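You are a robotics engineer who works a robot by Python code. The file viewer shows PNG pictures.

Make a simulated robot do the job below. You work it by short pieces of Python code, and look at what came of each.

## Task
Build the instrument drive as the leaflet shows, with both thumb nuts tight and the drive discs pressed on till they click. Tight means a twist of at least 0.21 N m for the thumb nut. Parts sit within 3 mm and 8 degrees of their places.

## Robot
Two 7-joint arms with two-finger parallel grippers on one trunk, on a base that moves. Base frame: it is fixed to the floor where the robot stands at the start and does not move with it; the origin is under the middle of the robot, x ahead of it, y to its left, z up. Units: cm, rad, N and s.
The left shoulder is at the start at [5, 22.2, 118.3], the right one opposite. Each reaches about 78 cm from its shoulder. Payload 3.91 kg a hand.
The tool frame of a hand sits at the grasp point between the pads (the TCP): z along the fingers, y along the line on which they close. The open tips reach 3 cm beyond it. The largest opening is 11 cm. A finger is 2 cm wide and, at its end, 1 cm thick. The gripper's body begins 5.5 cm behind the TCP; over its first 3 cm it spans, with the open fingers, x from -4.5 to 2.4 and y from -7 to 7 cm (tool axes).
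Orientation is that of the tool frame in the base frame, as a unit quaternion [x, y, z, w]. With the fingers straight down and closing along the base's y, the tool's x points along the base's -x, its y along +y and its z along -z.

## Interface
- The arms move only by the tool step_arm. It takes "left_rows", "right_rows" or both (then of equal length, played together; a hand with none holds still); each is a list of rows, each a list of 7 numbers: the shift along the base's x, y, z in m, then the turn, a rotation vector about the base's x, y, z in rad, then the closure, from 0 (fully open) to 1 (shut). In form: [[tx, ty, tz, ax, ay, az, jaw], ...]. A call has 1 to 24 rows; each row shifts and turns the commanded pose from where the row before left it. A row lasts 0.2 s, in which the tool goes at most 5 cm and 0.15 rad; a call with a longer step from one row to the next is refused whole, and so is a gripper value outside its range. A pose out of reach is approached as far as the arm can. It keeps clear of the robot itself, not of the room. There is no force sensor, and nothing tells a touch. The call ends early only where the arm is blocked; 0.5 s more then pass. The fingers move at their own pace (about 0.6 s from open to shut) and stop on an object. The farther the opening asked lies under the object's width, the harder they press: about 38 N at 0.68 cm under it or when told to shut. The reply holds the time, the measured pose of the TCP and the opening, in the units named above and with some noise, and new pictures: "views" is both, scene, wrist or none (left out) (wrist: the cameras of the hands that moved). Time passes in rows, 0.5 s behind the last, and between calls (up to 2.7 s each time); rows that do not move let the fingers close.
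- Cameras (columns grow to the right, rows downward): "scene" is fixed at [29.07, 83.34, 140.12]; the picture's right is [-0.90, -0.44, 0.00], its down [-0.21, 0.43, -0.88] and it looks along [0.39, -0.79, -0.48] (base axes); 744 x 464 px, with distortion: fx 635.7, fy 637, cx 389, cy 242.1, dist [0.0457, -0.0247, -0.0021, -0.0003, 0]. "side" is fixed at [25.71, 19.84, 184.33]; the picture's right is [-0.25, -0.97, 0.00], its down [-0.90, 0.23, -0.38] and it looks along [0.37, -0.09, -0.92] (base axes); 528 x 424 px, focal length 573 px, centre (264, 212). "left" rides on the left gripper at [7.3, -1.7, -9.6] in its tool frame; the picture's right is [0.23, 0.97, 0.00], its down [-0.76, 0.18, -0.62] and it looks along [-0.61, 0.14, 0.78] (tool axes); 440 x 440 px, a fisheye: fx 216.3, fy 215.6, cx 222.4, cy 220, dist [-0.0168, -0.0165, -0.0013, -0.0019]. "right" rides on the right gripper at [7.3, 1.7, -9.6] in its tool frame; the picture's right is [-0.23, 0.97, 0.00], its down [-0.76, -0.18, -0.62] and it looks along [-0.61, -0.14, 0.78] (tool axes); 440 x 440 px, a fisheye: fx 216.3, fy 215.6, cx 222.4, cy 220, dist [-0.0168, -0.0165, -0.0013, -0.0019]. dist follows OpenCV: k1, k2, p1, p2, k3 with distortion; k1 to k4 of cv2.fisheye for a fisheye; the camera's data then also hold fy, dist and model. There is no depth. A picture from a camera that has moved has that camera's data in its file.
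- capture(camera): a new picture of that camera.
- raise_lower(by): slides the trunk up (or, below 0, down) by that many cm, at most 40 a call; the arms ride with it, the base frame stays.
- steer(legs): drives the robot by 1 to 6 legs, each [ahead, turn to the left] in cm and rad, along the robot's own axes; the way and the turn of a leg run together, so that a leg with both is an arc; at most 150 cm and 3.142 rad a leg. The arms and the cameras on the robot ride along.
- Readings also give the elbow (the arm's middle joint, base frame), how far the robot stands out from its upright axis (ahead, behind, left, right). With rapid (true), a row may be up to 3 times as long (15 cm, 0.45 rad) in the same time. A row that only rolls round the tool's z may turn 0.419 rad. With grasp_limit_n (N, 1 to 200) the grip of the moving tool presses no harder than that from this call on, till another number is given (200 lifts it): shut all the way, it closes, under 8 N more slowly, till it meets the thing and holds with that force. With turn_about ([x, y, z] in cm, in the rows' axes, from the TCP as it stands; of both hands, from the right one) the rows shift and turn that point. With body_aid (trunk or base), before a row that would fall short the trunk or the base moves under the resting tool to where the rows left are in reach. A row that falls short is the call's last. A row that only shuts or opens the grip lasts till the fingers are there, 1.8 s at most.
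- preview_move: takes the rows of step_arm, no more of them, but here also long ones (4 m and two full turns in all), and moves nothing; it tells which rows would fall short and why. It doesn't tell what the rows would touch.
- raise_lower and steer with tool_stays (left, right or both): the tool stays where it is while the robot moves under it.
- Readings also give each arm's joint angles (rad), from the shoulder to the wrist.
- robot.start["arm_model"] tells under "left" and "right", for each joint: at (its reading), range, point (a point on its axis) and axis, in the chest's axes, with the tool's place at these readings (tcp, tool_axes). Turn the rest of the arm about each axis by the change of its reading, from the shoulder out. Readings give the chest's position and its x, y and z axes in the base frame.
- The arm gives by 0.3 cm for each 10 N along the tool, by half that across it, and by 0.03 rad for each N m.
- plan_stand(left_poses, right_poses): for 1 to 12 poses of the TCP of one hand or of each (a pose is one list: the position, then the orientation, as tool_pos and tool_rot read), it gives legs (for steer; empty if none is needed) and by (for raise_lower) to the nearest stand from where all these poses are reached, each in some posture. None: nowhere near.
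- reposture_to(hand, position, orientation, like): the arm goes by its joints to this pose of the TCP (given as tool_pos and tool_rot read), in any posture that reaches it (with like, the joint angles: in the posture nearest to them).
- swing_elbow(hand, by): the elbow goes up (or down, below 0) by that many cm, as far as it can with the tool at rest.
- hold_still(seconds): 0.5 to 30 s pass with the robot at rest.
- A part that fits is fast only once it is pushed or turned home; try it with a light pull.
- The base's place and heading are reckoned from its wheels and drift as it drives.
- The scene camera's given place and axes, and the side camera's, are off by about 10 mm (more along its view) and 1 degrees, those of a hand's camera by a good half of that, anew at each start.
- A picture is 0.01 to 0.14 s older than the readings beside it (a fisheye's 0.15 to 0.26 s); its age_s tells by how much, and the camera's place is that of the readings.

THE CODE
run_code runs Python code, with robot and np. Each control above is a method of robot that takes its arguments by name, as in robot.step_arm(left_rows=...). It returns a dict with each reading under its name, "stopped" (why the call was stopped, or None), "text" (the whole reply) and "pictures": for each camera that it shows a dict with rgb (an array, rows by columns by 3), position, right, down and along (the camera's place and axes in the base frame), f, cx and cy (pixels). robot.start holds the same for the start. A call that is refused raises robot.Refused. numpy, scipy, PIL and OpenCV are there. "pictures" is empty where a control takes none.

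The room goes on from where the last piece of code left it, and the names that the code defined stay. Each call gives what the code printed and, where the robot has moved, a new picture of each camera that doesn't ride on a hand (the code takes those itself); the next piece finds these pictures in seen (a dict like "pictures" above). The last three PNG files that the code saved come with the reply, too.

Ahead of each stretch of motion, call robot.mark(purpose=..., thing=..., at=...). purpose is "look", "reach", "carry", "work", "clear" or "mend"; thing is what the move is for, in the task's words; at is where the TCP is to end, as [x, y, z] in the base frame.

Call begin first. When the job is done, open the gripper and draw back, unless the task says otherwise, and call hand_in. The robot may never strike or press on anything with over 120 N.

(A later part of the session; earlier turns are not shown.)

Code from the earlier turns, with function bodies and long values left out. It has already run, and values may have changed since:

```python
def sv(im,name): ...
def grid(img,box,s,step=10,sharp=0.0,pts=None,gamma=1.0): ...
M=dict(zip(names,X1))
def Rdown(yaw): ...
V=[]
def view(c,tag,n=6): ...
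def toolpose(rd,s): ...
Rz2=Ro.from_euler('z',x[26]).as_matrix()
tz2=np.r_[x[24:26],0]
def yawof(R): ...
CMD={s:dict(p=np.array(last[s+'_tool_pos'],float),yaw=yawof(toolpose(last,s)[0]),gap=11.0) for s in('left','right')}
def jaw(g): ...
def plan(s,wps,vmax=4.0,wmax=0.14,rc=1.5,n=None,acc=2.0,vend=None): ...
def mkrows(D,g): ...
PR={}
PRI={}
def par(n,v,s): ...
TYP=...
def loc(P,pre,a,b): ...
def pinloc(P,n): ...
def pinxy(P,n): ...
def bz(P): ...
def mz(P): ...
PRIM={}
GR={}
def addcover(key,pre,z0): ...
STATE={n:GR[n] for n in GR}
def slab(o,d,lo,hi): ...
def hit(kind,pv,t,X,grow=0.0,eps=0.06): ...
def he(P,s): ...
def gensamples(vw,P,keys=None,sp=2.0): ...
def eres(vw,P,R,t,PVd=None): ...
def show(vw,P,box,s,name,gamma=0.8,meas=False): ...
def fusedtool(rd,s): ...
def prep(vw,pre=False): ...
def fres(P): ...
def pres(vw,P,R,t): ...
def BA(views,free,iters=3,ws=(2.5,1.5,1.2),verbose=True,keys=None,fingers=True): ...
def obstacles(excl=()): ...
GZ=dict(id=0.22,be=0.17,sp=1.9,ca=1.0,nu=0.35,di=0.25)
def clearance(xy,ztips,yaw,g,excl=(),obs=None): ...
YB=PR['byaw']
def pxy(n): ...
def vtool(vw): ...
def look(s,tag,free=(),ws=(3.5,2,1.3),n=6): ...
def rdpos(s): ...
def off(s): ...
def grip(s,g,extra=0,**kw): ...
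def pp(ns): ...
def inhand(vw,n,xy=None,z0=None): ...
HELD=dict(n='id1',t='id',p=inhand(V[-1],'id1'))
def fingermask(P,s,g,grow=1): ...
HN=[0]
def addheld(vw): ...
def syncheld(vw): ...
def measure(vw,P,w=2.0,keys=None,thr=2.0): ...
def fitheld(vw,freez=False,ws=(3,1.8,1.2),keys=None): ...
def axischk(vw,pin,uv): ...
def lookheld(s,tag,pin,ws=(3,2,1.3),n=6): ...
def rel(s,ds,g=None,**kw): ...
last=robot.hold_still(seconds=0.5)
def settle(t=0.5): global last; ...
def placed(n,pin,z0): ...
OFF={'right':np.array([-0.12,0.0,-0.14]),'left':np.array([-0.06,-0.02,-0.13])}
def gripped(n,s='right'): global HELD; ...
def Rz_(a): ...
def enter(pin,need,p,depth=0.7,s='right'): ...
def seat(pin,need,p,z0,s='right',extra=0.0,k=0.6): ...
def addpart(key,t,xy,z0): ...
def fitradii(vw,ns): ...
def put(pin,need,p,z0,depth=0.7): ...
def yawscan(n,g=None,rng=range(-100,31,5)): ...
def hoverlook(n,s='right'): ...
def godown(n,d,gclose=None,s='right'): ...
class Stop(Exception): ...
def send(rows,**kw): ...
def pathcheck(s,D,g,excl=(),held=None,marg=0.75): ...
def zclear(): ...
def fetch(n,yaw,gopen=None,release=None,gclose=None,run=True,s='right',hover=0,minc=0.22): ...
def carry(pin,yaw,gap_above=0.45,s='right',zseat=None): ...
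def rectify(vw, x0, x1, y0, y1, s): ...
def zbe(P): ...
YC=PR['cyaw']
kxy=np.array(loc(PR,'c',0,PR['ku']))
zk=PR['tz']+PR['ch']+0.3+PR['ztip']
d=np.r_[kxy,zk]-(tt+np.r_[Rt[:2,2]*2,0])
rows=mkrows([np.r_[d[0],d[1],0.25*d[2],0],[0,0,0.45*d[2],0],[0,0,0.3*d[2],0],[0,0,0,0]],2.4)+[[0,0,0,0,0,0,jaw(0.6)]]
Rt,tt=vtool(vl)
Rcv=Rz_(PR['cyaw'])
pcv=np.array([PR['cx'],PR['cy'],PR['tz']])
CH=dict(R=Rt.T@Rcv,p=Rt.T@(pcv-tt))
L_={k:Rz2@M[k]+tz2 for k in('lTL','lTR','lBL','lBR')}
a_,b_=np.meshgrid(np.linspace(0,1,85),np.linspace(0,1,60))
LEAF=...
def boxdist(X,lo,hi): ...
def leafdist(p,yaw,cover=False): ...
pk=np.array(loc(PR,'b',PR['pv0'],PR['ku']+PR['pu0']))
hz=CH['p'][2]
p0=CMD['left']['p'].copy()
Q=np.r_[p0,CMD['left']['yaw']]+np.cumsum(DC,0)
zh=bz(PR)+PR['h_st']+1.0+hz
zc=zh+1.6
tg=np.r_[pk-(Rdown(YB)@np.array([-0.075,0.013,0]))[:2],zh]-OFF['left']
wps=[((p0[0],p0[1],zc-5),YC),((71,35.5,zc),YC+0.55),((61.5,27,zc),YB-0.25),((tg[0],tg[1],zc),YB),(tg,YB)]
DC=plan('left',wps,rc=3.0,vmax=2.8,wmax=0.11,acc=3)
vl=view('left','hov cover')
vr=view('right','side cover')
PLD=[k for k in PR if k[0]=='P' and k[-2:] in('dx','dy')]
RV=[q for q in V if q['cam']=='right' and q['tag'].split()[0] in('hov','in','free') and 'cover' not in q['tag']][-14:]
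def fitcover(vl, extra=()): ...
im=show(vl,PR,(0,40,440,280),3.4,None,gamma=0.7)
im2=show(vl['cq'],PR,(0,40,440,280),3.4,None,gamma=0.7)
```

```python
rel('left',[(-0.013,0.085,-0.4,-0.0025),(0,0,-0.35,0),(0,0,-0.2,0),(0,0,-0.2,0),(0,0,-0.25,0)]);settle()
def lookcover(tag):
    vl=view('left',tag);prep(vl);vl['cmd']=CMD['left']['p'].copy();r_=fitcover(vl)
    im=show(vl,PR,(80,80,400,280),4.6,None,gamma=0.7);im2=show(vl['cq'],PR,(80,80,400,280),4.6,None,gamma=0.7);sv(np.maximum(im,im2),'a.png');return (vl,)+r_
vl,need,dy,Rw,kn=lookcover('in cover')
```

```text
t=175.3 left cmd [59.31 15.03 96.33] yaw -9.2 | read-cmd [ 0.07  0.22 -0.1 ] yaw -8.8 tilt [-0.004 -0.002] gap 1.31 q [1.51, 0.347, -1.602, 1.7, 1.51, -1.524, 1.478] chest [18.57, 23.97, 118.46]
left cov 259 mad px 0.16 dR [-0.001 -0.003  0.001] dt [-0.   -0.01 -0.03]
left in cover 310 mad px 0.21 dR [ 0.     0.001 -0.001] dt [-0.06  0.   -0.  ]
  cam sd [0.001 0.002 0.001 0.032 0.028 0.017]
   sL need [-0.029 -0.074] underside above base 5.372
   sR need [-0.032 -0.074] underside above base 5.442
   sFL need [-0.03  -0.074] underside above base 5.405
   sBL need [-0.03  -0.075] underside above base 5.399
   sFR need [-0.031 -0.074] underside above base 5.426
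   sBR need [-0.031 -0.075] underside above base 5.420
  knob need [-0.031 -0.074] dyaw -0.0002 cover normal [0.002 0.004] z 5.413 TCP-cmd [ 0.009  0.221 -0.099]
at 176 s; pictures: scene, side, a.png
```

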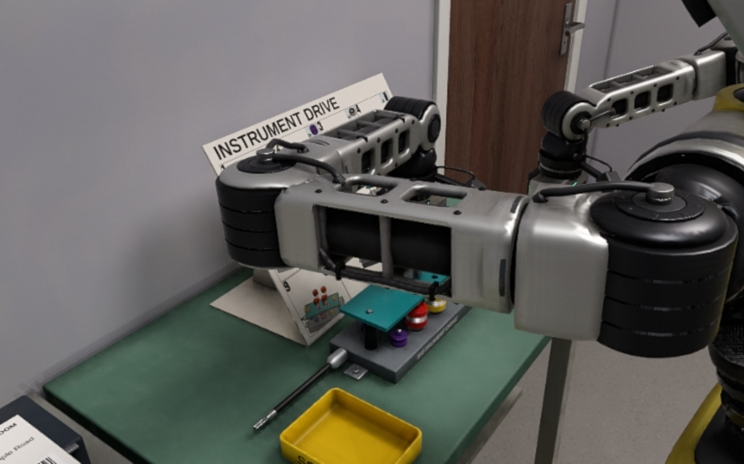

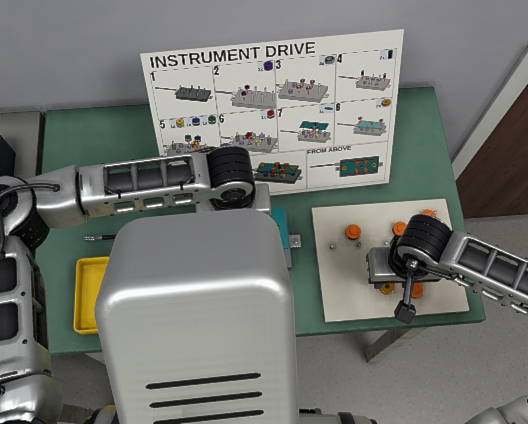

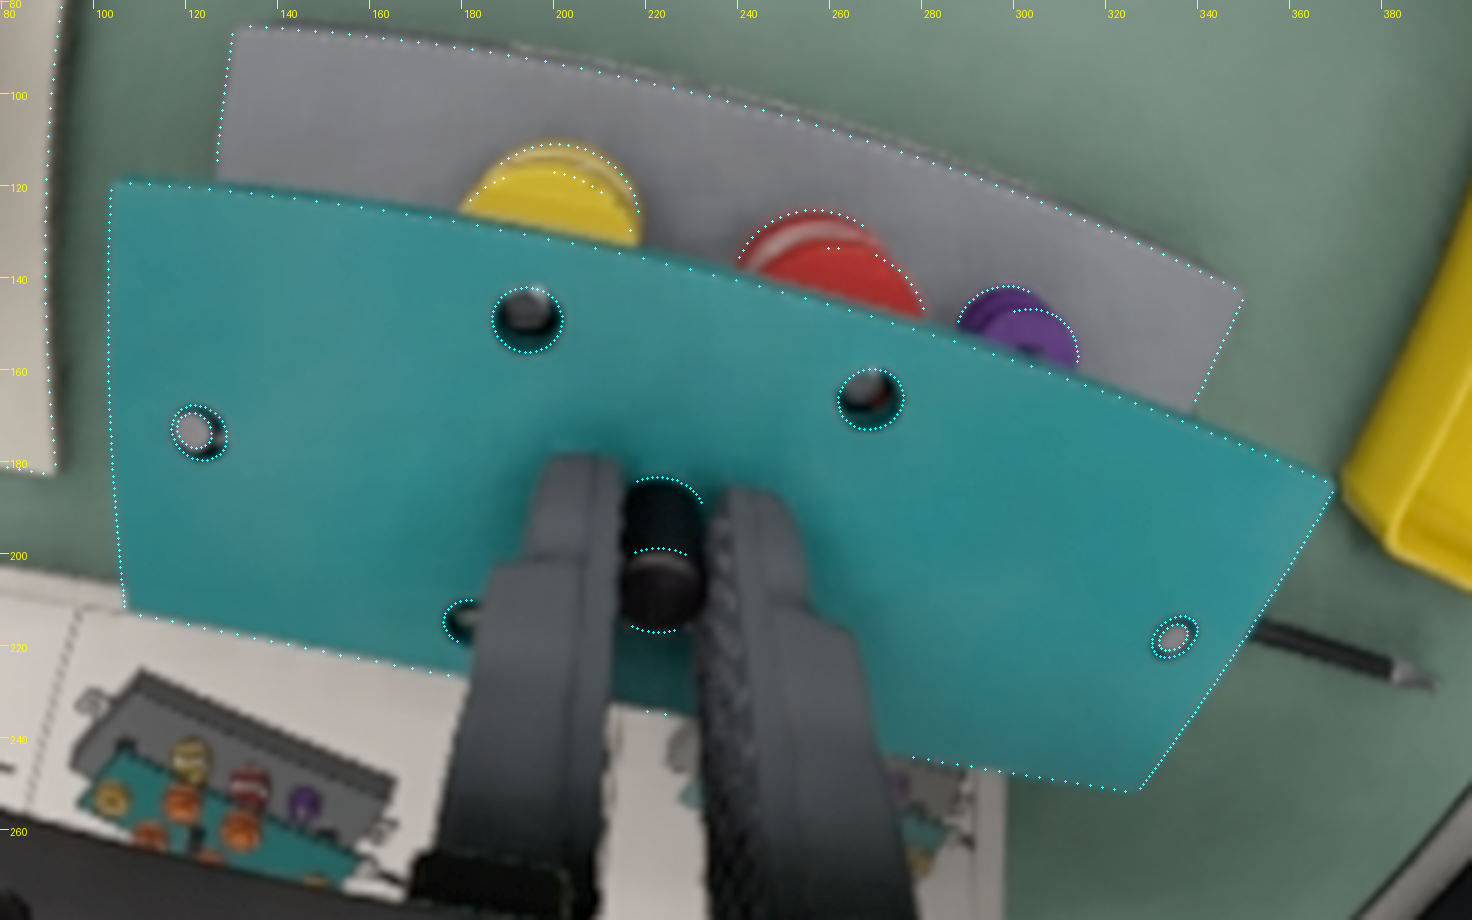

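```python
dz=kn[2]-bz(PR)-3.62
rel('left',[(-0.025,-0.05,-0.1),(0,0,-0.2),(0,0,-0.3),(0,0,-0.45),(0,0,-(dz-1.05-0.25)),(0,0,-0.25)]);settle()
vl,need,dy,Rw,kn=lookcover('seat cover')
```

```text
t=177.2 left cmd [59.29 14.98 94.53] yaw -9.2 | read-cmd [0.13 0.25 0.27] yaw -8.8 tilt [-0.002  0.   ] gap 1.31 q [1.482, 0.34, -1.621, 1.691, 1.478, -1.503, 1.477] chest [18.53, 24.0, 118.48]
left cov 238 mad px 0.22 dR [0.    0.002 0.001] dt [ 0.02 -0.02 -0.02]
left seat cover 331 mad px 0.24 dR [-0.001 -0.001 -0.003] dt [-0.1  -0.   -0.12]
  cam sd [0.001 0.001 0.001 0.023 0.019 0.014]
   sL need [-0.026 -0.046] underside above base 3.873
   sR need [-0.048 -0.043] underside above base 3.851
   sFL need [-0.035 -0.042] underside above base 3.860
   sBL need [-0.036 -0.048] underside above base 3.868
   sFR need [-0.041 -0.041] underside above base 3.853
   sBR need [-0.042 -0.047] underside above base 3.861
  knob need [-0.039 -0.044] dyaw -0.0013 cover normal [-0.002 -0.001] z 3.860 TCP-cmd [0.039 0.248 0.152]
at 178 s; pictures: scene, side, a.png
```

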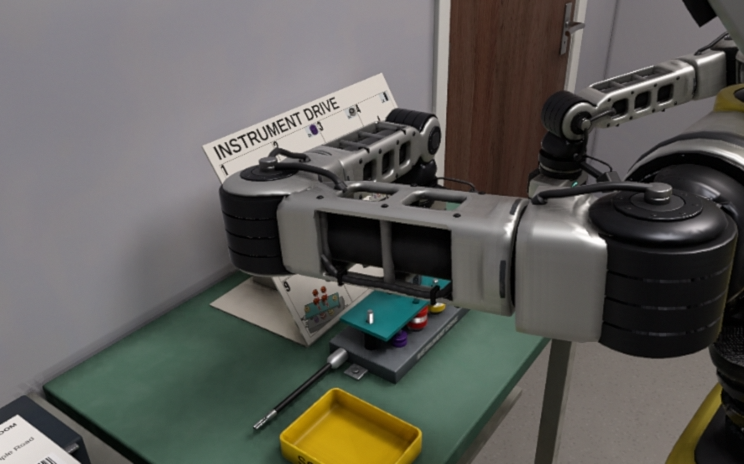

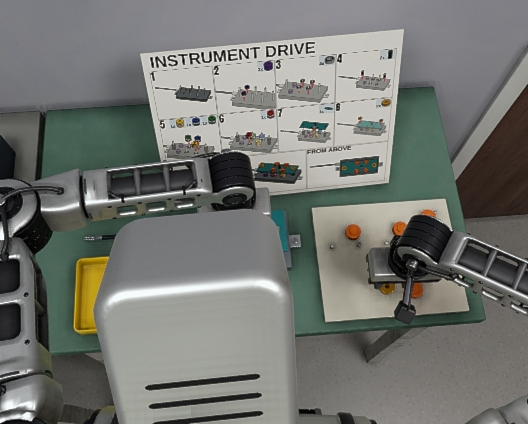

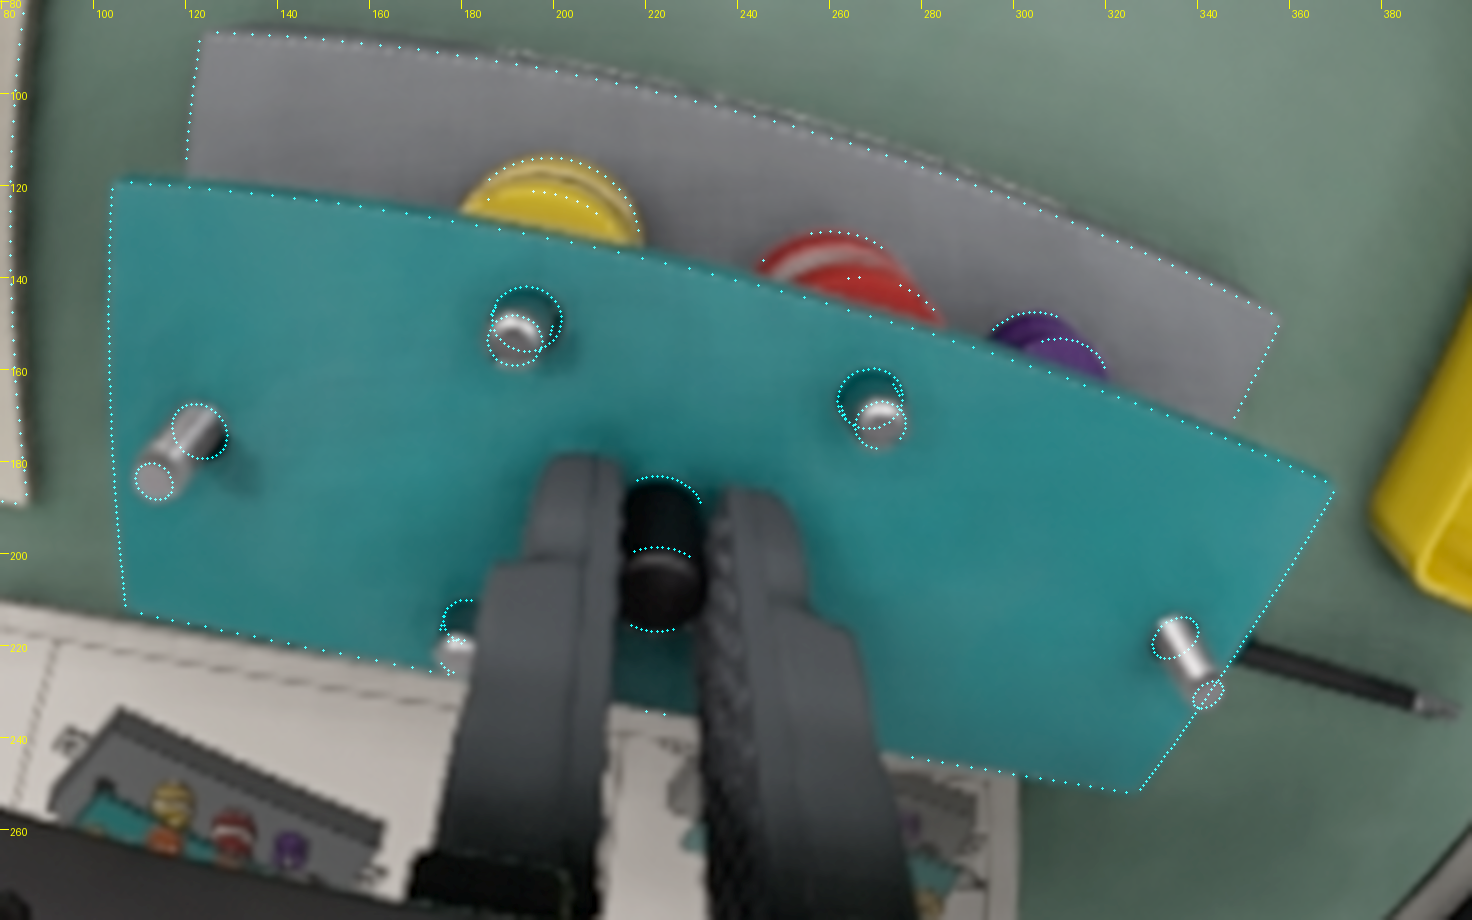

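```python
pw=kn-Rw@np.array([0,PR['ku'],0])
par('Qx',pw[0],.05);par('Qy',pw[1],.05);par('Qyaw',np.arctan2(Rw[1,0],Rw[0,0]),.005);par('Qz',pw[2],.05)
STATE['cover']=addcover('Qcover','Q',lambda P:P['Qz'])
p0=CMD['left']['p'].copy()
robot.mark(purpose="clear",thing="cover plate",at=[64.0,47.0,120.0])
wps=[((p0[0],p0[1],p0[2]+7.5),CMD['left']['yaw']),((64,47,120),np.radians(-25))]
D=plan('left',wps,rc=3.0,vmax=4.0,acc=3)
rows=[[0,0,0.0015,0,0,0,jaw(0.6)],[0,0,0,0,0,0,jaw(2.6)]]+mkrows(D,2.6)
print(np.cumsum(D,0)[:5],robot.preview_move(left_rows=rows)['text'])
send({'left':rows});settle()
vw,d=hoverlook('nut2');show(vw,PR,(120,120,330,260),6,'b.png',gamma=0.7);
```

```text
[[ 0.     0.     1.17   0.   ]
 [ 0.     0.     3.572  0.   ]
 [ 0.095  0.643  7.092 -0.006]
 [ 0.503  3.414  9.416 -0.029]
 [ 0.973  6.61  11.209 -0.057]] every row is in reach
t=181.6 left cmd [ 64.    47.   120.15] yaw -25.0 | read-cmd [-0.02  0.45 -0.23] yaw -24.8 tilt [-0.007 -0.003] gap 2.62 q [2.22, 1.175, -1.672, 1.752, 1.934, -2.011, 0.49] chest [18.46, 24.16, 118.24]
right pre nut2 425 mad px 0.21 dR [ 0.001 -0.    -0.001] dt [ 0.18  0.04 -0.01]
  vision TCP [45.238 -8.628 92.001] minus cmd [-0.169 -0.069  0.09 ] tips-cmd xy [-0.164 -0.072] tilt [ 0.002 -0.001] yaw -11.67
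  to go [ 0.075  0.093 -2.99 ]
at 183 s; pictures: scene, side, b.png
```

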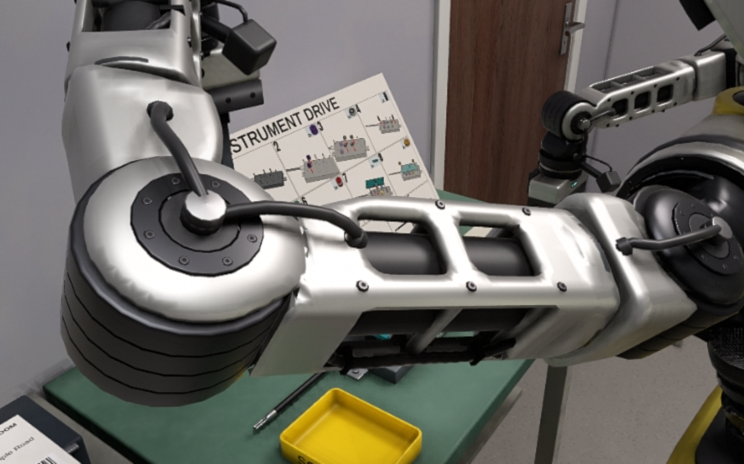

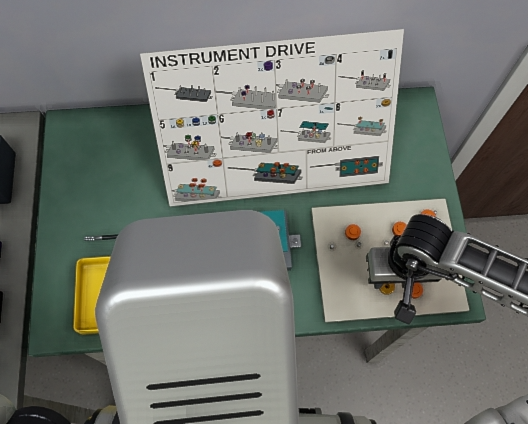

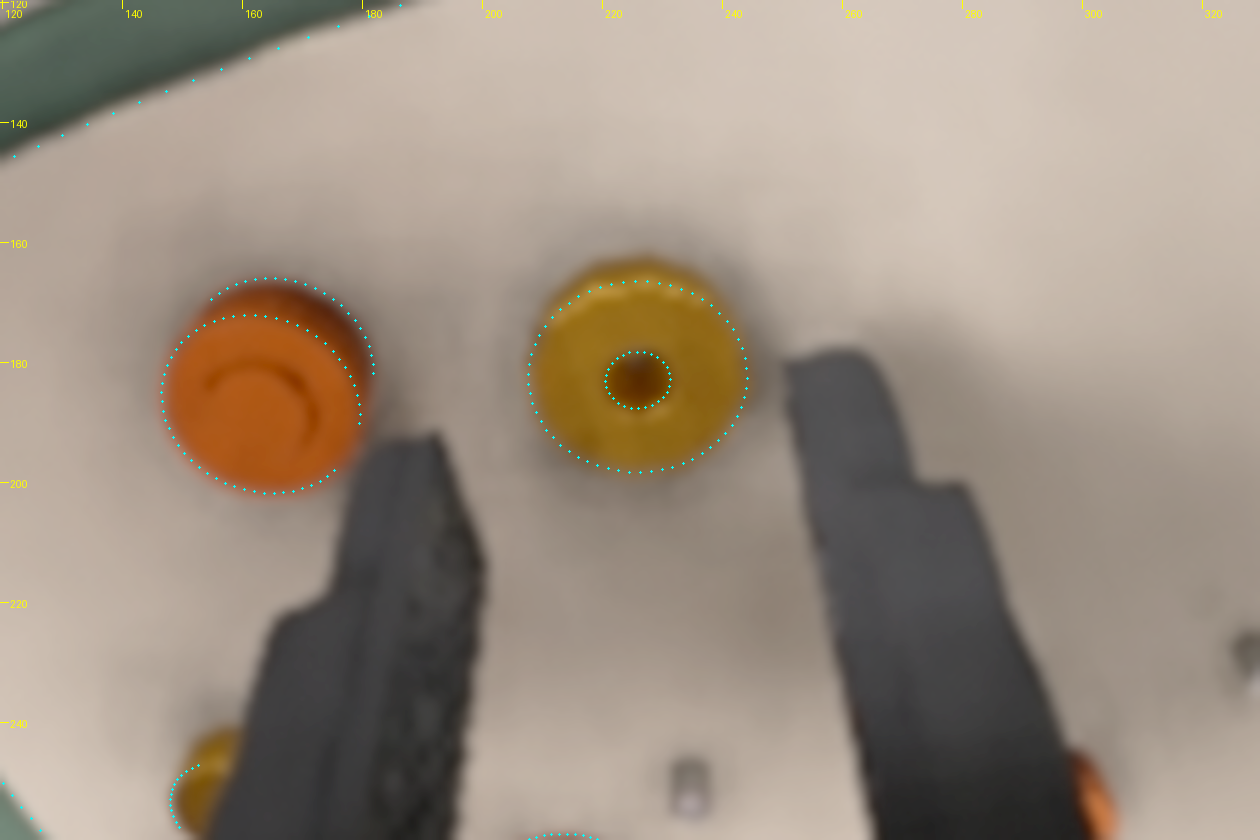

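```python
robot.mark(purpose="reach",thing="thumb nut",at=[float(PR['nut2x']),float(PR['nut2y']),float(mz(PR)+GZ['nu']+PR['ztip'])])
def godown(n,d,gclose=None,s='right',**kw):
    t=TYP[n];w=2*PR['r_'+t];g=CMD[s]['gap'];d=d+Rdown(CMD[s]['yaw'])@np.array([0,0.03,0])
    rows=mkrows([np.r_[d[0],d[1],0.25*d[2],0],[0,0,0.45*d[2],0],[0,0,0.3*d[2],0],[0,0,0,0]],g)+[[0,0,0,0,0,0,jaw(gclose or w-0.55)]]
    return send({s:rows},**kw)
godown('nut2',d+np.array([-0.03,-0.02,0]),gclose=1.9,grasp_limit_n=25)
vw=gripped('nut2');im1=show(vw,PR,(170,150,280,250),7,None,gamma=0.7);print(last['text'])
sv(np.hstack([im1,grid(vw['f32'],(170,150,280,250),7,sharp=1.5,gamma=0.7)]),'a.png')
```

```text
t=184.3 right cmd [45.46 -8.46 88.92] yaw -12.0 | read-cmd [-0.27 -0.15  0.04] yaw -11.6 tilt [ 0.002 -0.002] gap 2.67 q [1.346, 1.103, -1.696, 2.15, -1.843, 1.356, -2.131] chest [18.45, 24.17, 118.24]
right grip nut2 279 mad px 0.24 dR [ 0.001 -0.003 -0.002] dt [0.18 0.07 0.03]
  vision TCP minus cmd [-0.088 -0.086  0.074] tilt [ 0.005 -0.002] map in hand [ 0.067 -0.004  3.082]
  held n 54 mad 0.24 in hand [ 0.065 -0.027  3.082] at [45.315 -8.562 85.912]
time_s: 184.8
left_tool_pos: [63.95, 47.28, 120.0]
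left_tool_rot: [0.214, 0.977, -0.001, -0.003]
left_finger_gap: 2.62
left_joint angles: [2.22, 1.175, -1.67, 1.756, 1.934, -2.012, 0.494]
left_elbow: [47.15, 66.78, 126.03]
right_tool_pos: [45.19, -8.61, 88.96]
right_tool_rot: [0.101, 0.995, -0.001, 0.001]
right_finger_gap: 2.67
right_joint angles: [1.346, 1.103, -1.696, 2.15, -1.843, 1.356, -2.131]
right_elbow: [24.28, -27.19, 114.74]
trunk travel left (down, up): [-42.5, 5.7]
robot x, y, heading: [18.12, 23.9, -0.281]
stands out: [42.2, 29.3, 55.2, 54.2]
chest position: [18.44, 24.17, 118.24]
chest axes: [[0.9619, -0.2734, 0.0], [0.2734, 0.9619, 0.0], [0.0, 0.0, 1.0]]
at 185 s; pictures: scene, side, a.png
```

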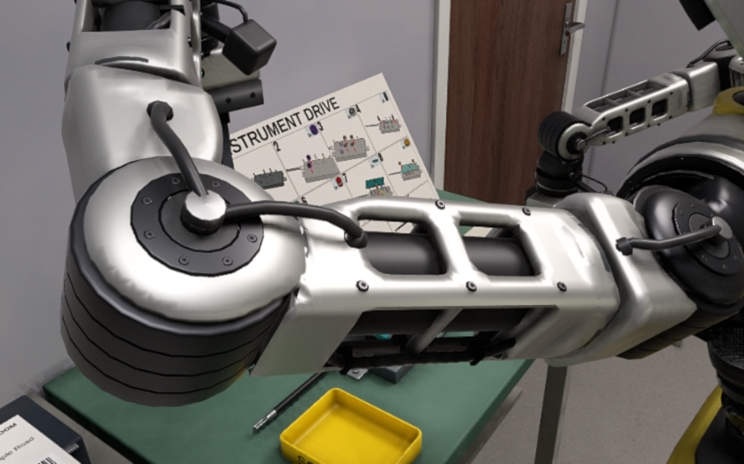

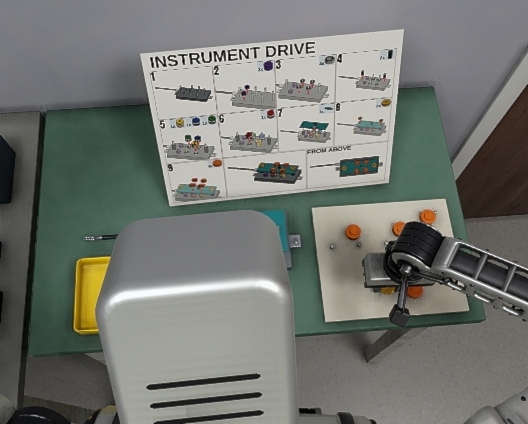

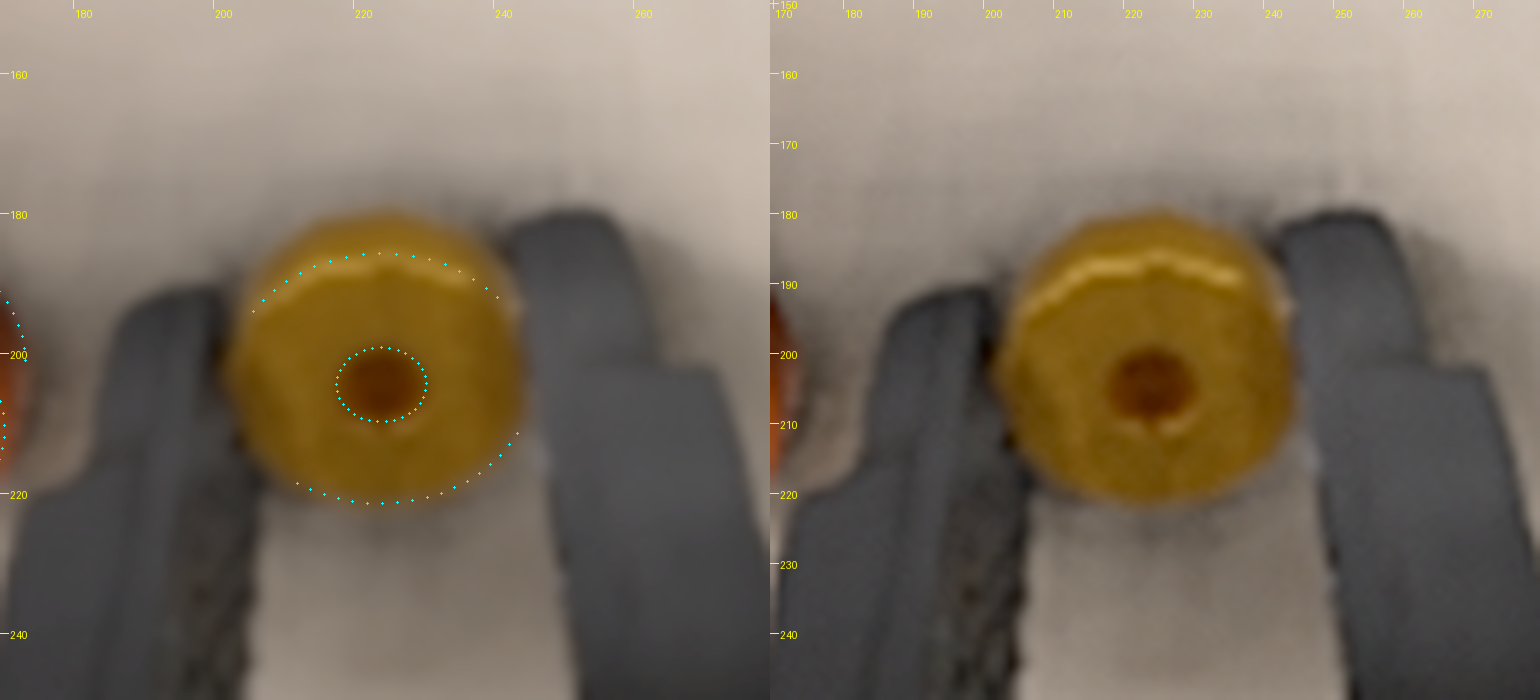

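```python
OFF['right']=np.array([-0.14,-0.05,0.12])
def zcv(P): return P['Qz']+P['ch']
vw,p,ph,need=carry('sR',np.radians(44),zseat=zcv(PR))
SD,Cov=BA([vw],['Qx','Qy','Qyaw','Qz'],ws=(2,1.3),fingers=False);pp(['Qx','Qy','Qyaw','Qz'])
p,ph=fitheld(vw);need=np.array(pinxy(PR,'sR'))-p[:2];print(need,p[2]-bz(PR))
show(vw,PR,(60,60,440,290),4,'a.png',gamma=0.7);
```

```text
rows 12 (1.38, 'd4', array([45.32, -8.51, 89.04, -0.21,  2.45]))
t=187.7 right cmd [58.41  8.38 96.51] yaw 44.0 | read-cmd [-0.24 -0.19  0.11] yaw 44.4 tilt [0.002 0.001] gap 2.67 q [1.536, 0.393, -1.599, 1.705, -1.609, 1.532, -2.878] chest [18.42, 23.97, 117.78]
right hov nut2 386 mad px 0.30 dR [ 0.002  0.006 -0.001] dt [ 0.11 -0.01  0.02]
  vision TCP [58.263  8.144 96.648] minus cmd [-0.144 -0.237  0.14 ] tilt [-0.005  0.   ]
  held n 33 mad 0.21 in hand [ 0.047 -0.043  3.082] at [58.243  8.081 93.566]
  need [-0.004  0.185] underside above base 6.270 above pin top 0.470
right hov nut2 389 mad px 0.29 dR [ 0.002  0.005 -0.001] dt [ 0.11 -0.01  0.01]
Qx=59.560(0.018) Qy=16.345(0.022) Qyaw=-0.160(0.002) Qz=91.191(0.035)
  held n 33 mad 0.21 in hand [ 0.048 -0.043  3.082] at [58.24   8.078 93.563]
[-0.001  0.188] 6.266193741608021
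at 188 s; pictures: scene, side, a.png
```

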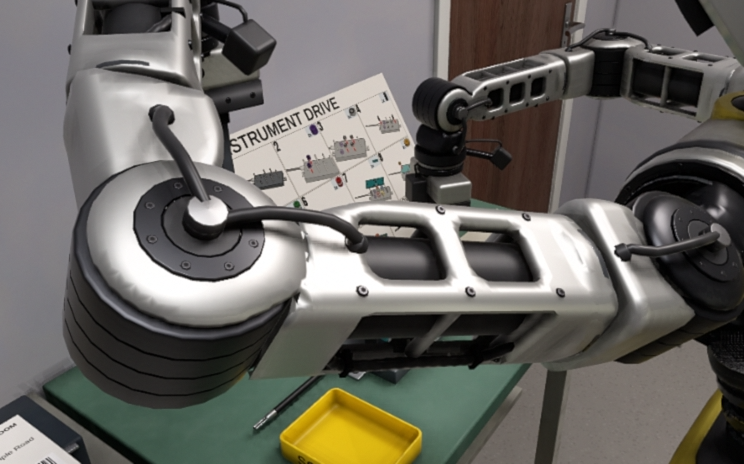

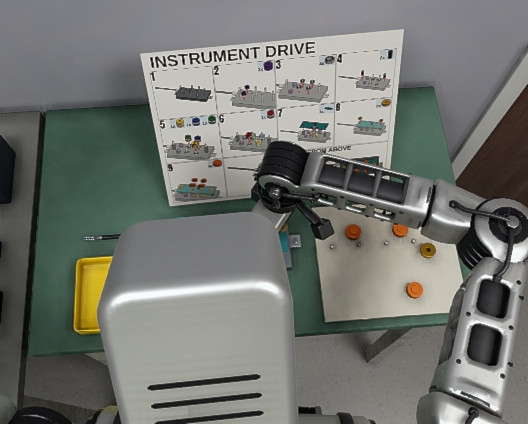

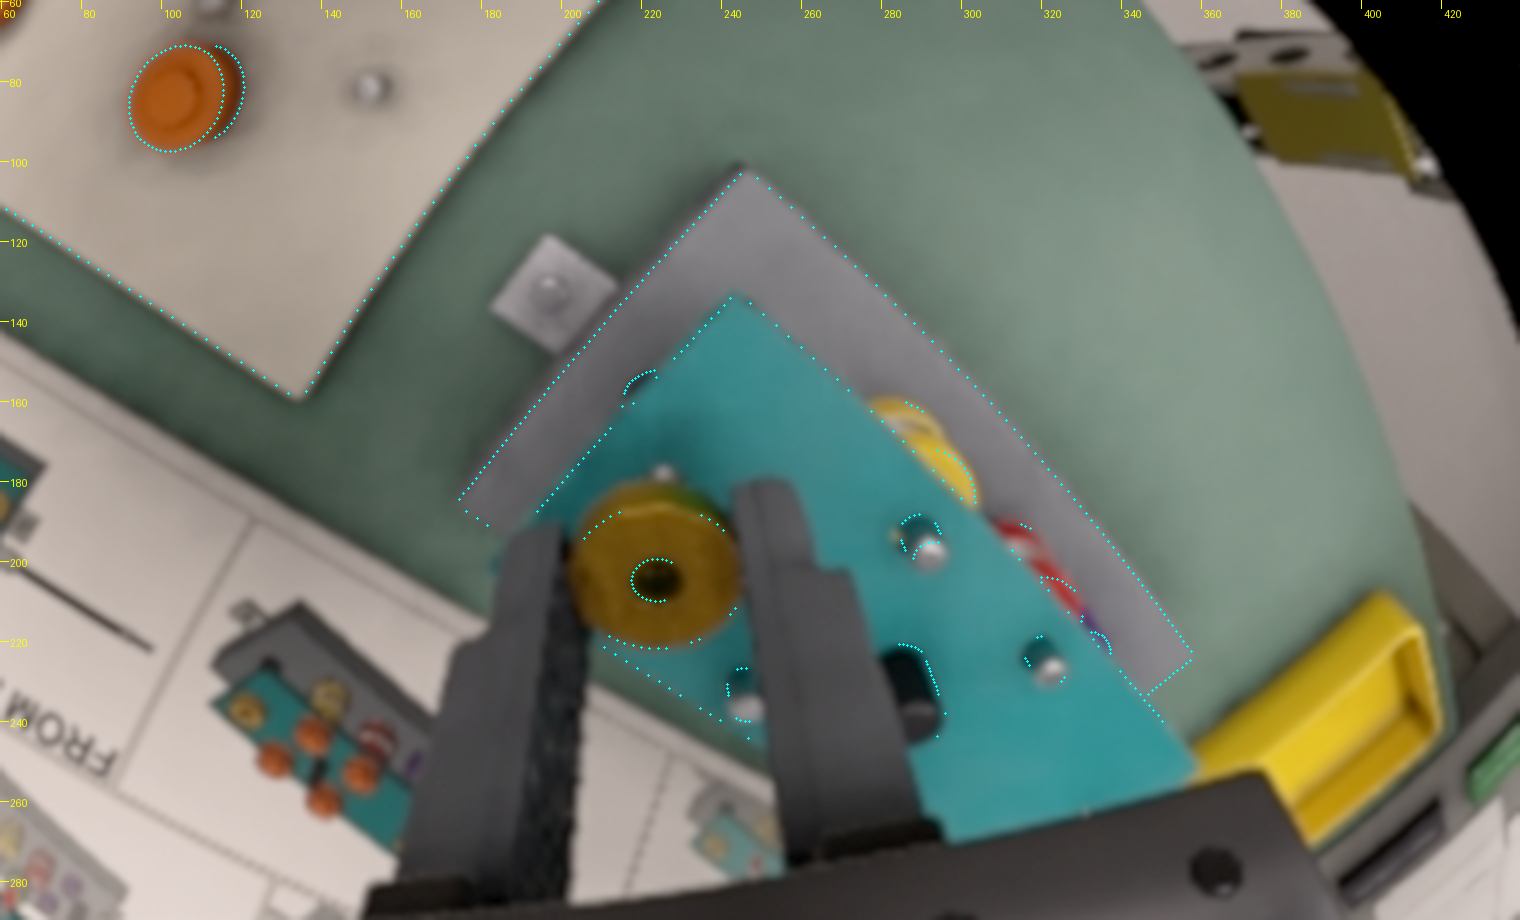

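```python
HELD['p']=ph
vw,p,ph,need=enter('sR',need*np.array([1,0.92]),p,depth=0.3)
show(vw,PR,(160,120,340,260),7,'a.png',gamma=0.7);print(last['text'])
```

```text
t=189.4 right cmd [58.41  8.55 95.74] yaw 44.0 | read-cmd [-0.19 -0.11  0.13] yaw 44.3 tilt [ 0.001 -0.002] gap 2.67 q [1.522, 0.387, -1.607, 1.702, -1.623, 1.52, -2.873] chest [18.42, 23.97, 117.78]
right in nut2 383 mad px 0.29 dR [ 0.002  0.006 -0.002] dt [ 0.03 -0.1  -0.04]
  vision TCP [58.254  8.351 95.841] minus cmd [-0.152 -0.203  0.099] tilt [-0.006  0.001]
  held n 28 mad 0.25 in hand [ 0.044 -0.04   3.082] at [58.233  8.293 92.76 ]
  need [ 0.006 -0.027] underside above base 5.463 above pin top -0.337
  went down 0.803 of 0.766
time_s: 189.9
left_tool_pos: [63.96, 47.28, 120.0]
left_tool_rot: [0.214, 0.977, -0.001, -0.003]
left_finger_gap: 2.62
left_joint angles: [2.227, 1.169, -1.667, 1.745, 1.939, -2.021, 0.492]
left_elbow: [46.86, 66.4, 125.83]
right_tool_pos: [58.22, 8.45, 95.88]
right_tool_rot: [-0.377, 0.926, -0.001, 0.0]
right_finger_gap: 2.67
right_joint angles: [1.522, 0.387, -1.607, 1.702, -1.623, 1.52, -2.873]
right_elbow: [42.22, -15.63, 116.53]
trunk travel left (down, up): [-42.0, 6.2]
robot x, y, heading: [18.12, 23.9, -0.281]
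stands out: [48.5, 29.3, 55.1, 37.1]
chest position: [18.42, 23.97, 117.78]
chest axes: [[0.9619, -0.2734, 0.0], [0.2734, 0.9619, 0.0], [0.0, 0.0, 1.0]]
at 190 s; pictures: scene, side, a.png
```

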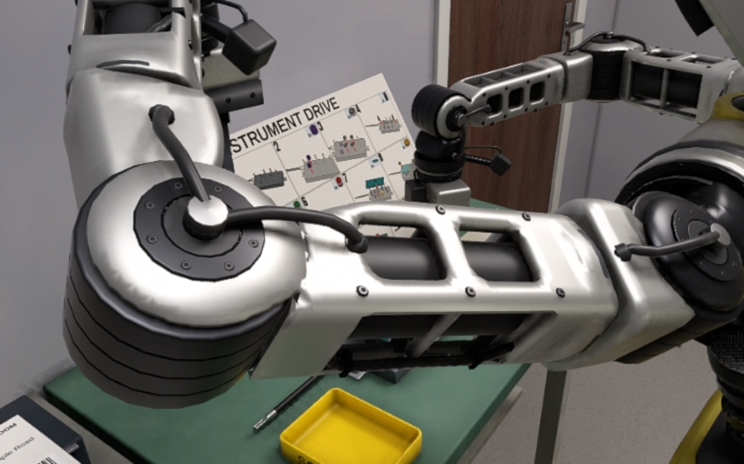

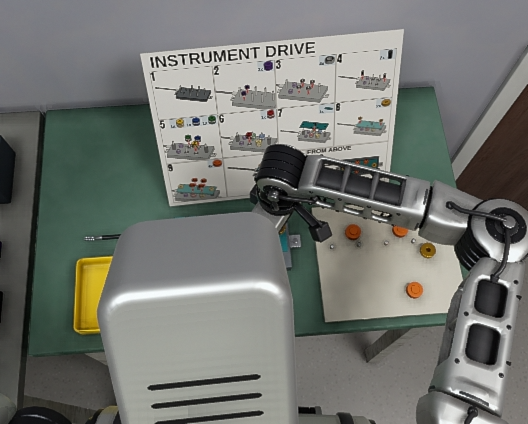

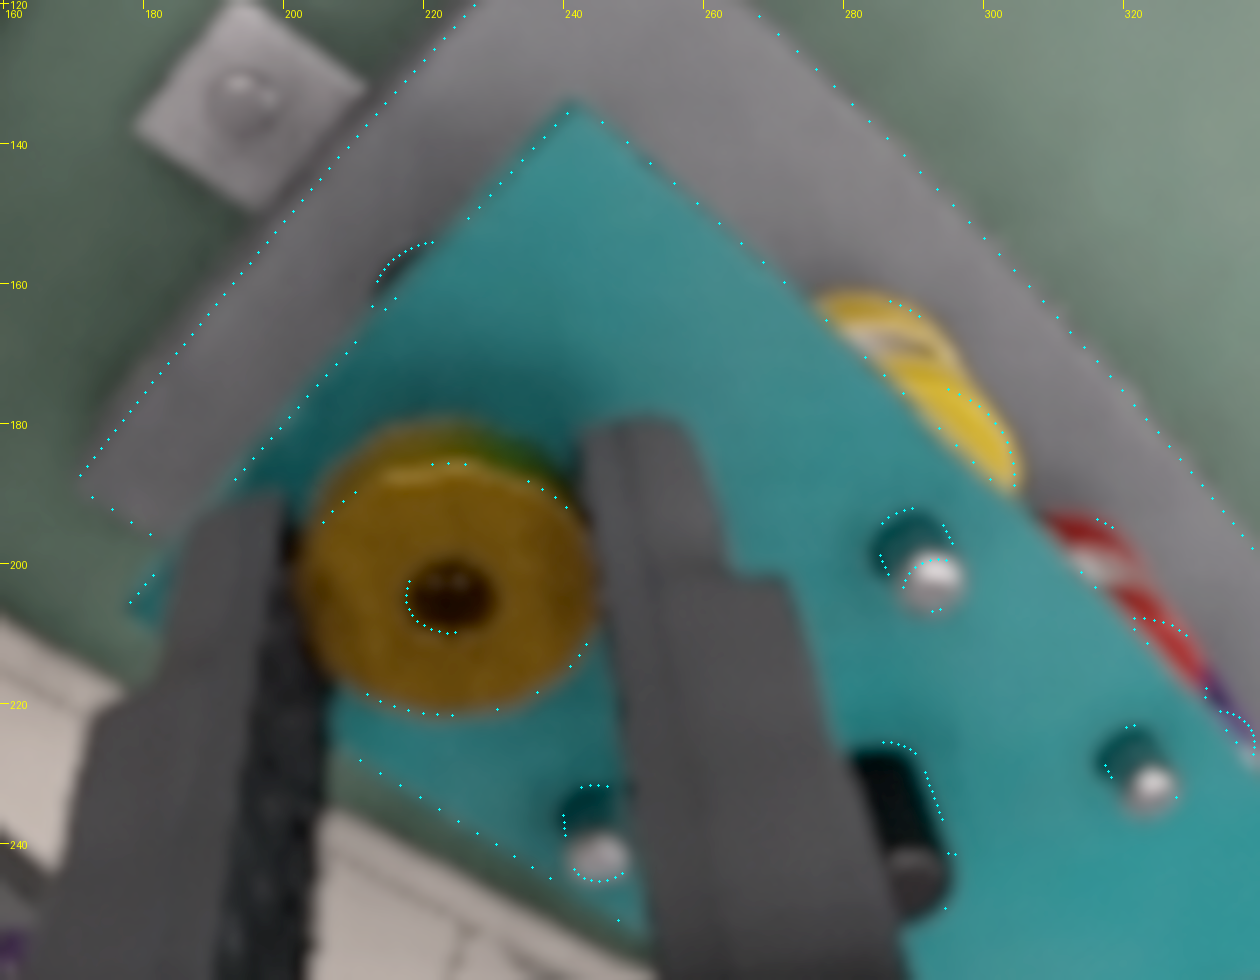

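```python
def lk(tag,pin,showit=True):
    global vw,p,ph,need
    vw,p,ph,need=lookheld('right',tag,pin);Rt,tt=vtool(vw)
    print('  nut underside above cover %.3f'%(p[2]-zcv(PR)),'yaw-cmd vision %.4f reading %.4f'%(np.angle(np.exp(1j*(yawof(Rt)-CMD['right']['yaw']))),np.angle(np.exp(1j*(yawof(toolpose(last,'right')[0])-CMD['right']['yaw'])))),'gap',last['right_finger_gap'])
    if showit: return show(vw,PR,(160,130,300,260),5,None,gamma=0.7)
rel('right',[(0,-0.02,-0.15),(0,0,-0.2)]);settle()
sv(lk('in2 nut2','sR'),'a.png')
```

```text
t=190.6 right cmd [58.41  8.53 95.39] yaw 44.0 | read-cmd [-0.23 -0.19  0.21] yaw 44.3 tilt [ 0.004 -0.   ] gap 2.67 q [1.518, 0.389, -1.611, 1.705, -1.63, 1.513, -2.871] chest [18.43, 23.97, 117.78]
right in2 nut2 389 mad px 0.32 dR [ 0.002  0.006 -0.002] dt [ 0.05 -0.02 -0.04]
  vision TCP [58.228  8.317 95.553] minus cmd [-0.178 -0.218  0.161] tilt [-0.002  0.002]
  held n 29 mad 0.23 in hand [ 0.044 -0.043  3.082] at [58.22   8.261 92.471]
  need [0.019 0.006] underside above base 5.175 above pin top -0.625
  nut underside above cover 0.879 yaw-cmd vision 0.0033 reading 0.0053 gap 2.67
at 191 s; pictures: scene, side, a.png
```

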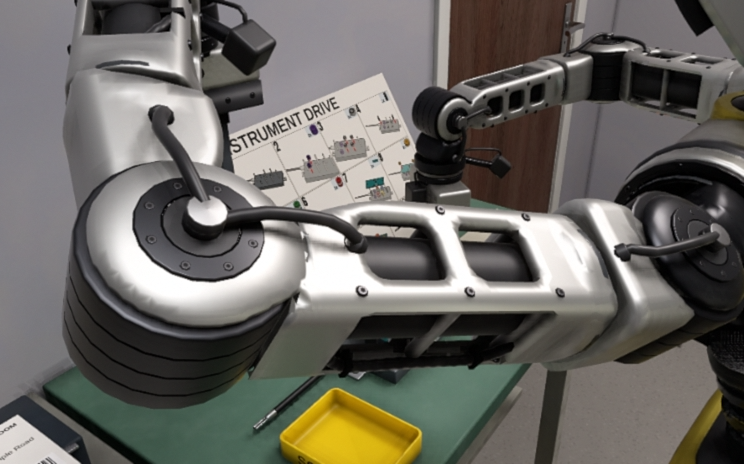

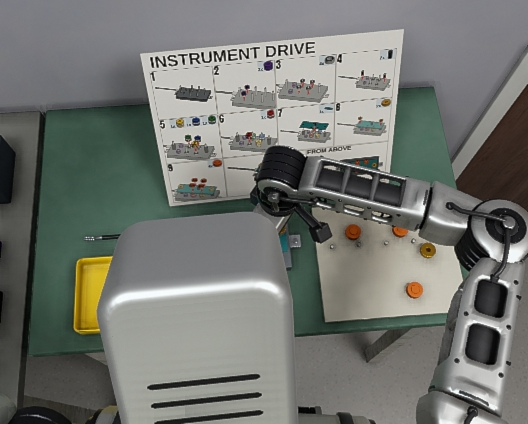

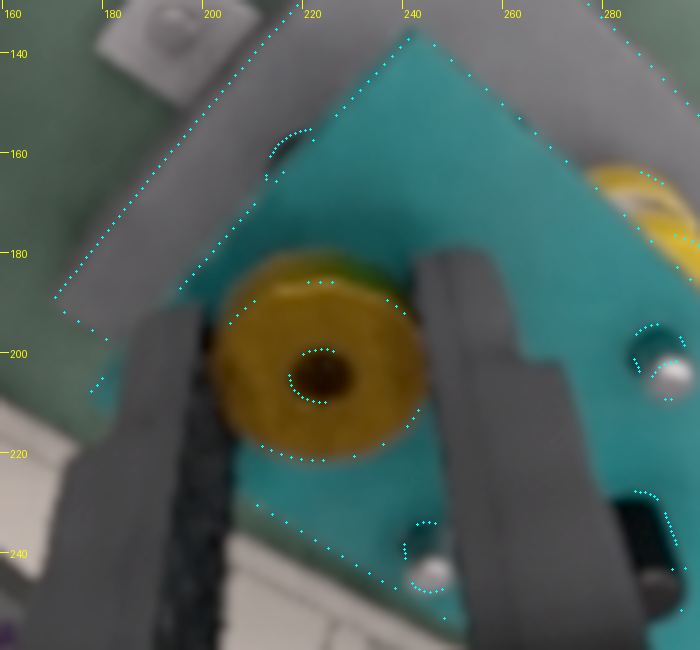

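```python
rel('right',[(0,0,-0.25)]);settle()
sv(lk('in3 nut2','sR'),'a.png')
```

```text
t=191.7 right cmd [58.41  8.53 95.14] yaw 44.0 | read-cmd [-0.29 -0.21  0.12] yaw 44.3 tilt [ 0.001 -0.002] gap 2.67 q [1.513, 0.387, -1.614, 1.7, -1.634, 1.51, -2.873] chest [18.42, 23.97, 117.78]
right in3 nut2 385 mad px 0.29 dR [ 0.003  0.006 -0.002] dt [ 0.13 -0.01 -0.  ]
  vision TCP [58.246  8.309 95.257] minus cmd [-0.16  -0.226  0.115] tilt [-0.005  0.001]
  held n 30 mad 0.22 in hand [ 0.041 -0.044  3.082] at [58.232  8.251 92.175]
  need [0.007 0.016] underside above base 4.879 above pin top -0.921
  nut underside above cover 0.583 yaw-cmd vision 0.0032 reading 0.0053 gap 2.67
at 192 s; pictures: scene, side, a.png
```

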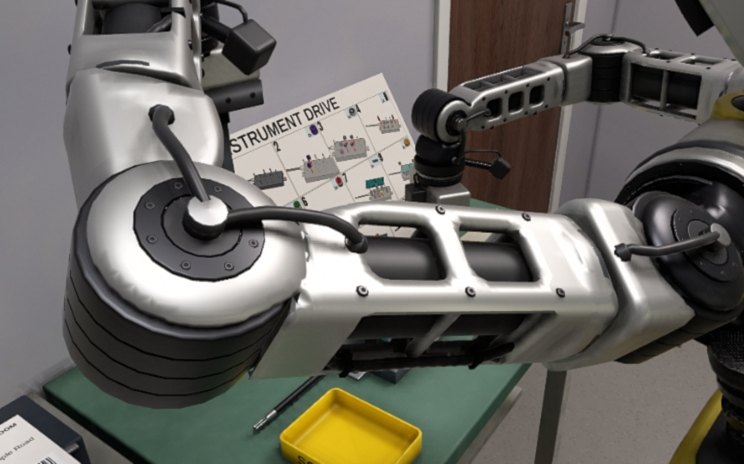

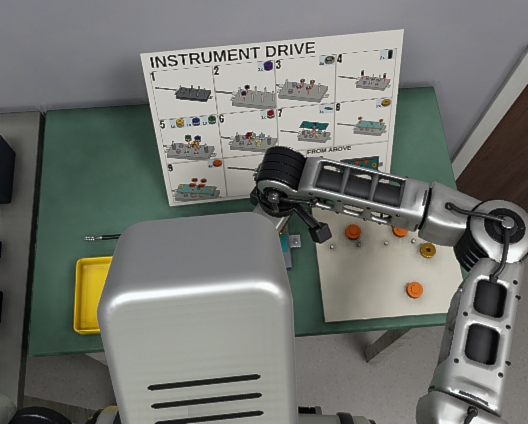

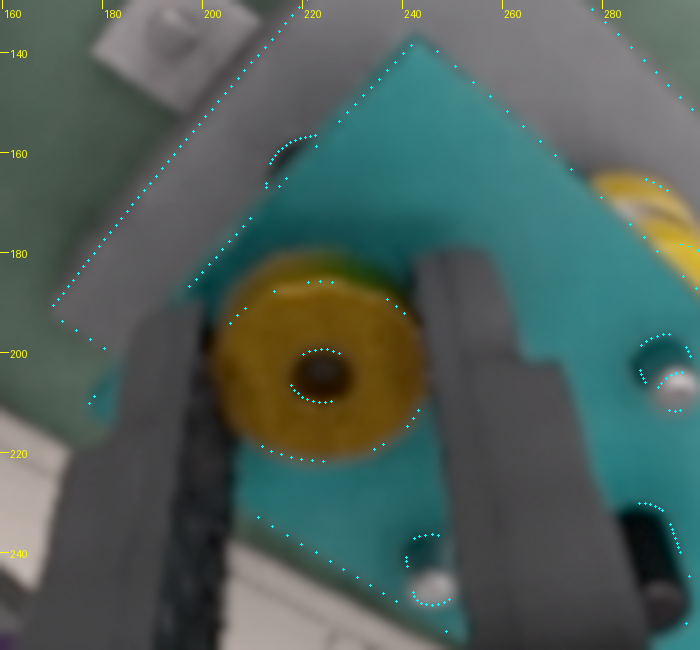

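```python
rel('right',[(0,0,-0.2),(0,0,-0.2)]);settle()
sv(lk('in4 nut2','sR'),'a.png')
```

```text
t=192.9 right cmd [58.41  8.53 94.74] yaw 44.0 | read-cmd [-0.16 -0.15  0.26] yaw 44.3 tilt [0.004 0.002] gap 2.67 q [1.508, 0.387, -1.618, 1.698, -1.639, 1.504, -2.875] chest [18.41, 23.98, 117.79]
right in4 nut2 385 mad px 0.29 dR [ 0.001  0.006 -0.002] dt [ 0.04 -0.05  0.04]
  vision TCP [58.291  8.326 95.037] minus cmd [-0.115 -0.209  0.295] tilt [-0.003  0.002]
  held n 28 mad 0.29 in hand [ 0.055 -0.048  3.082] at [58.277  8.26  91.955]
  need [-0.038  0.007] underside above base 4.659 above pin top -1.141
  nut underside above cover 0.364 yaw-cmd vision 0.0032 reading 0.0053 gap 2.67
at 193 s; pictures: scene, side, a.png
```

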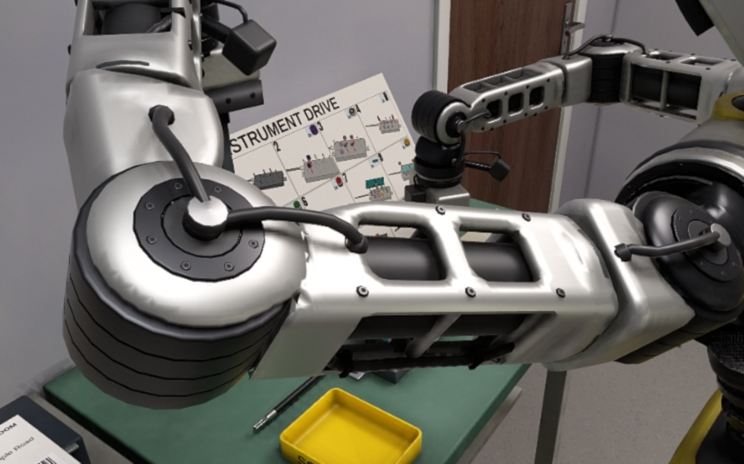

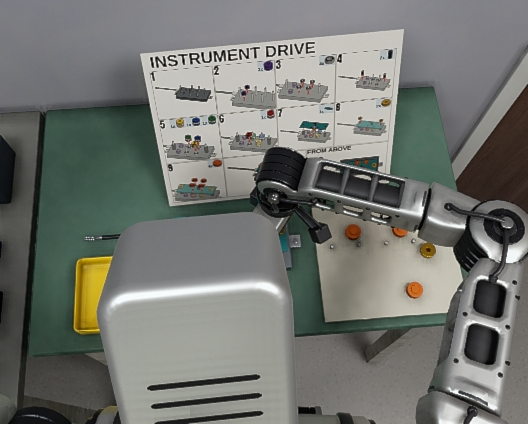

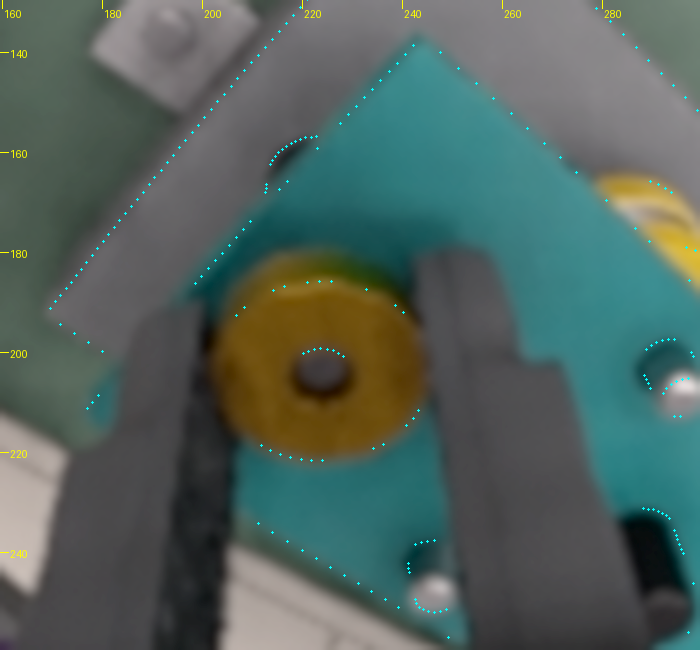

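```python
def roll(a,g=None,step=0.3,dz=0.0,s='right',**kw):
    n=max(int(np.ceil(abs(a)/step)),1);w=np.ones(n)
    if n>=4: w=np.r_[0.5,np.ones(n-1),0.5]
    w=w/w.sum()
    return rel(s,[(0,0,dz*k,a*k) for k in w],g=g,**kw)
robot.mark(purpose="work",thing="thumb nut on the right stud",at=[58.27,8.3,94.7])
NUTLOG=[(CMD['right']['yaw'],p[2]-zcv(PR))]
roll(-np.radians(120));settle()
sv(lk('turn1 nut2','sR'),'a.png');NUTLOG.append((CMD['right']['yaw'],p[2]-zcv(PR)))
```

```text
t=195.4 right cmd [58.41  8.53 94.74] yaw -76.0 | read-cmd [-0.17 -0.39  0.29] yaw -75.6 tilt [-0.003 -0.008] gap 2.67 q [1.459, 0.386, -1.559, 1.691, -1.676, 1.562, -0.794] chest [18.48, 23.93, 117.77]
right turn1 nut2 345 mad px 0.29 dR [0.005 0.001 0.002] dt [0.   0.02 0.01]
  vision TCP [58.244  8.162 95.038] minus cmd [-0.162 -0.372  0.296] tilt [-0.006 -0.001]
  held n 39 mad 0.30 in hand [ 0.037 -0.057  3.082] at [58.161  8.181 91.957]
  need [0.078 0.086] underside above base 4.660 above pin top -1.140
  nut underside above cover 0.365 yaw-cmd vision 0.0071 reading 0.0051 gap 2.65
at 196 s; pictures: scene, side, a.png
```

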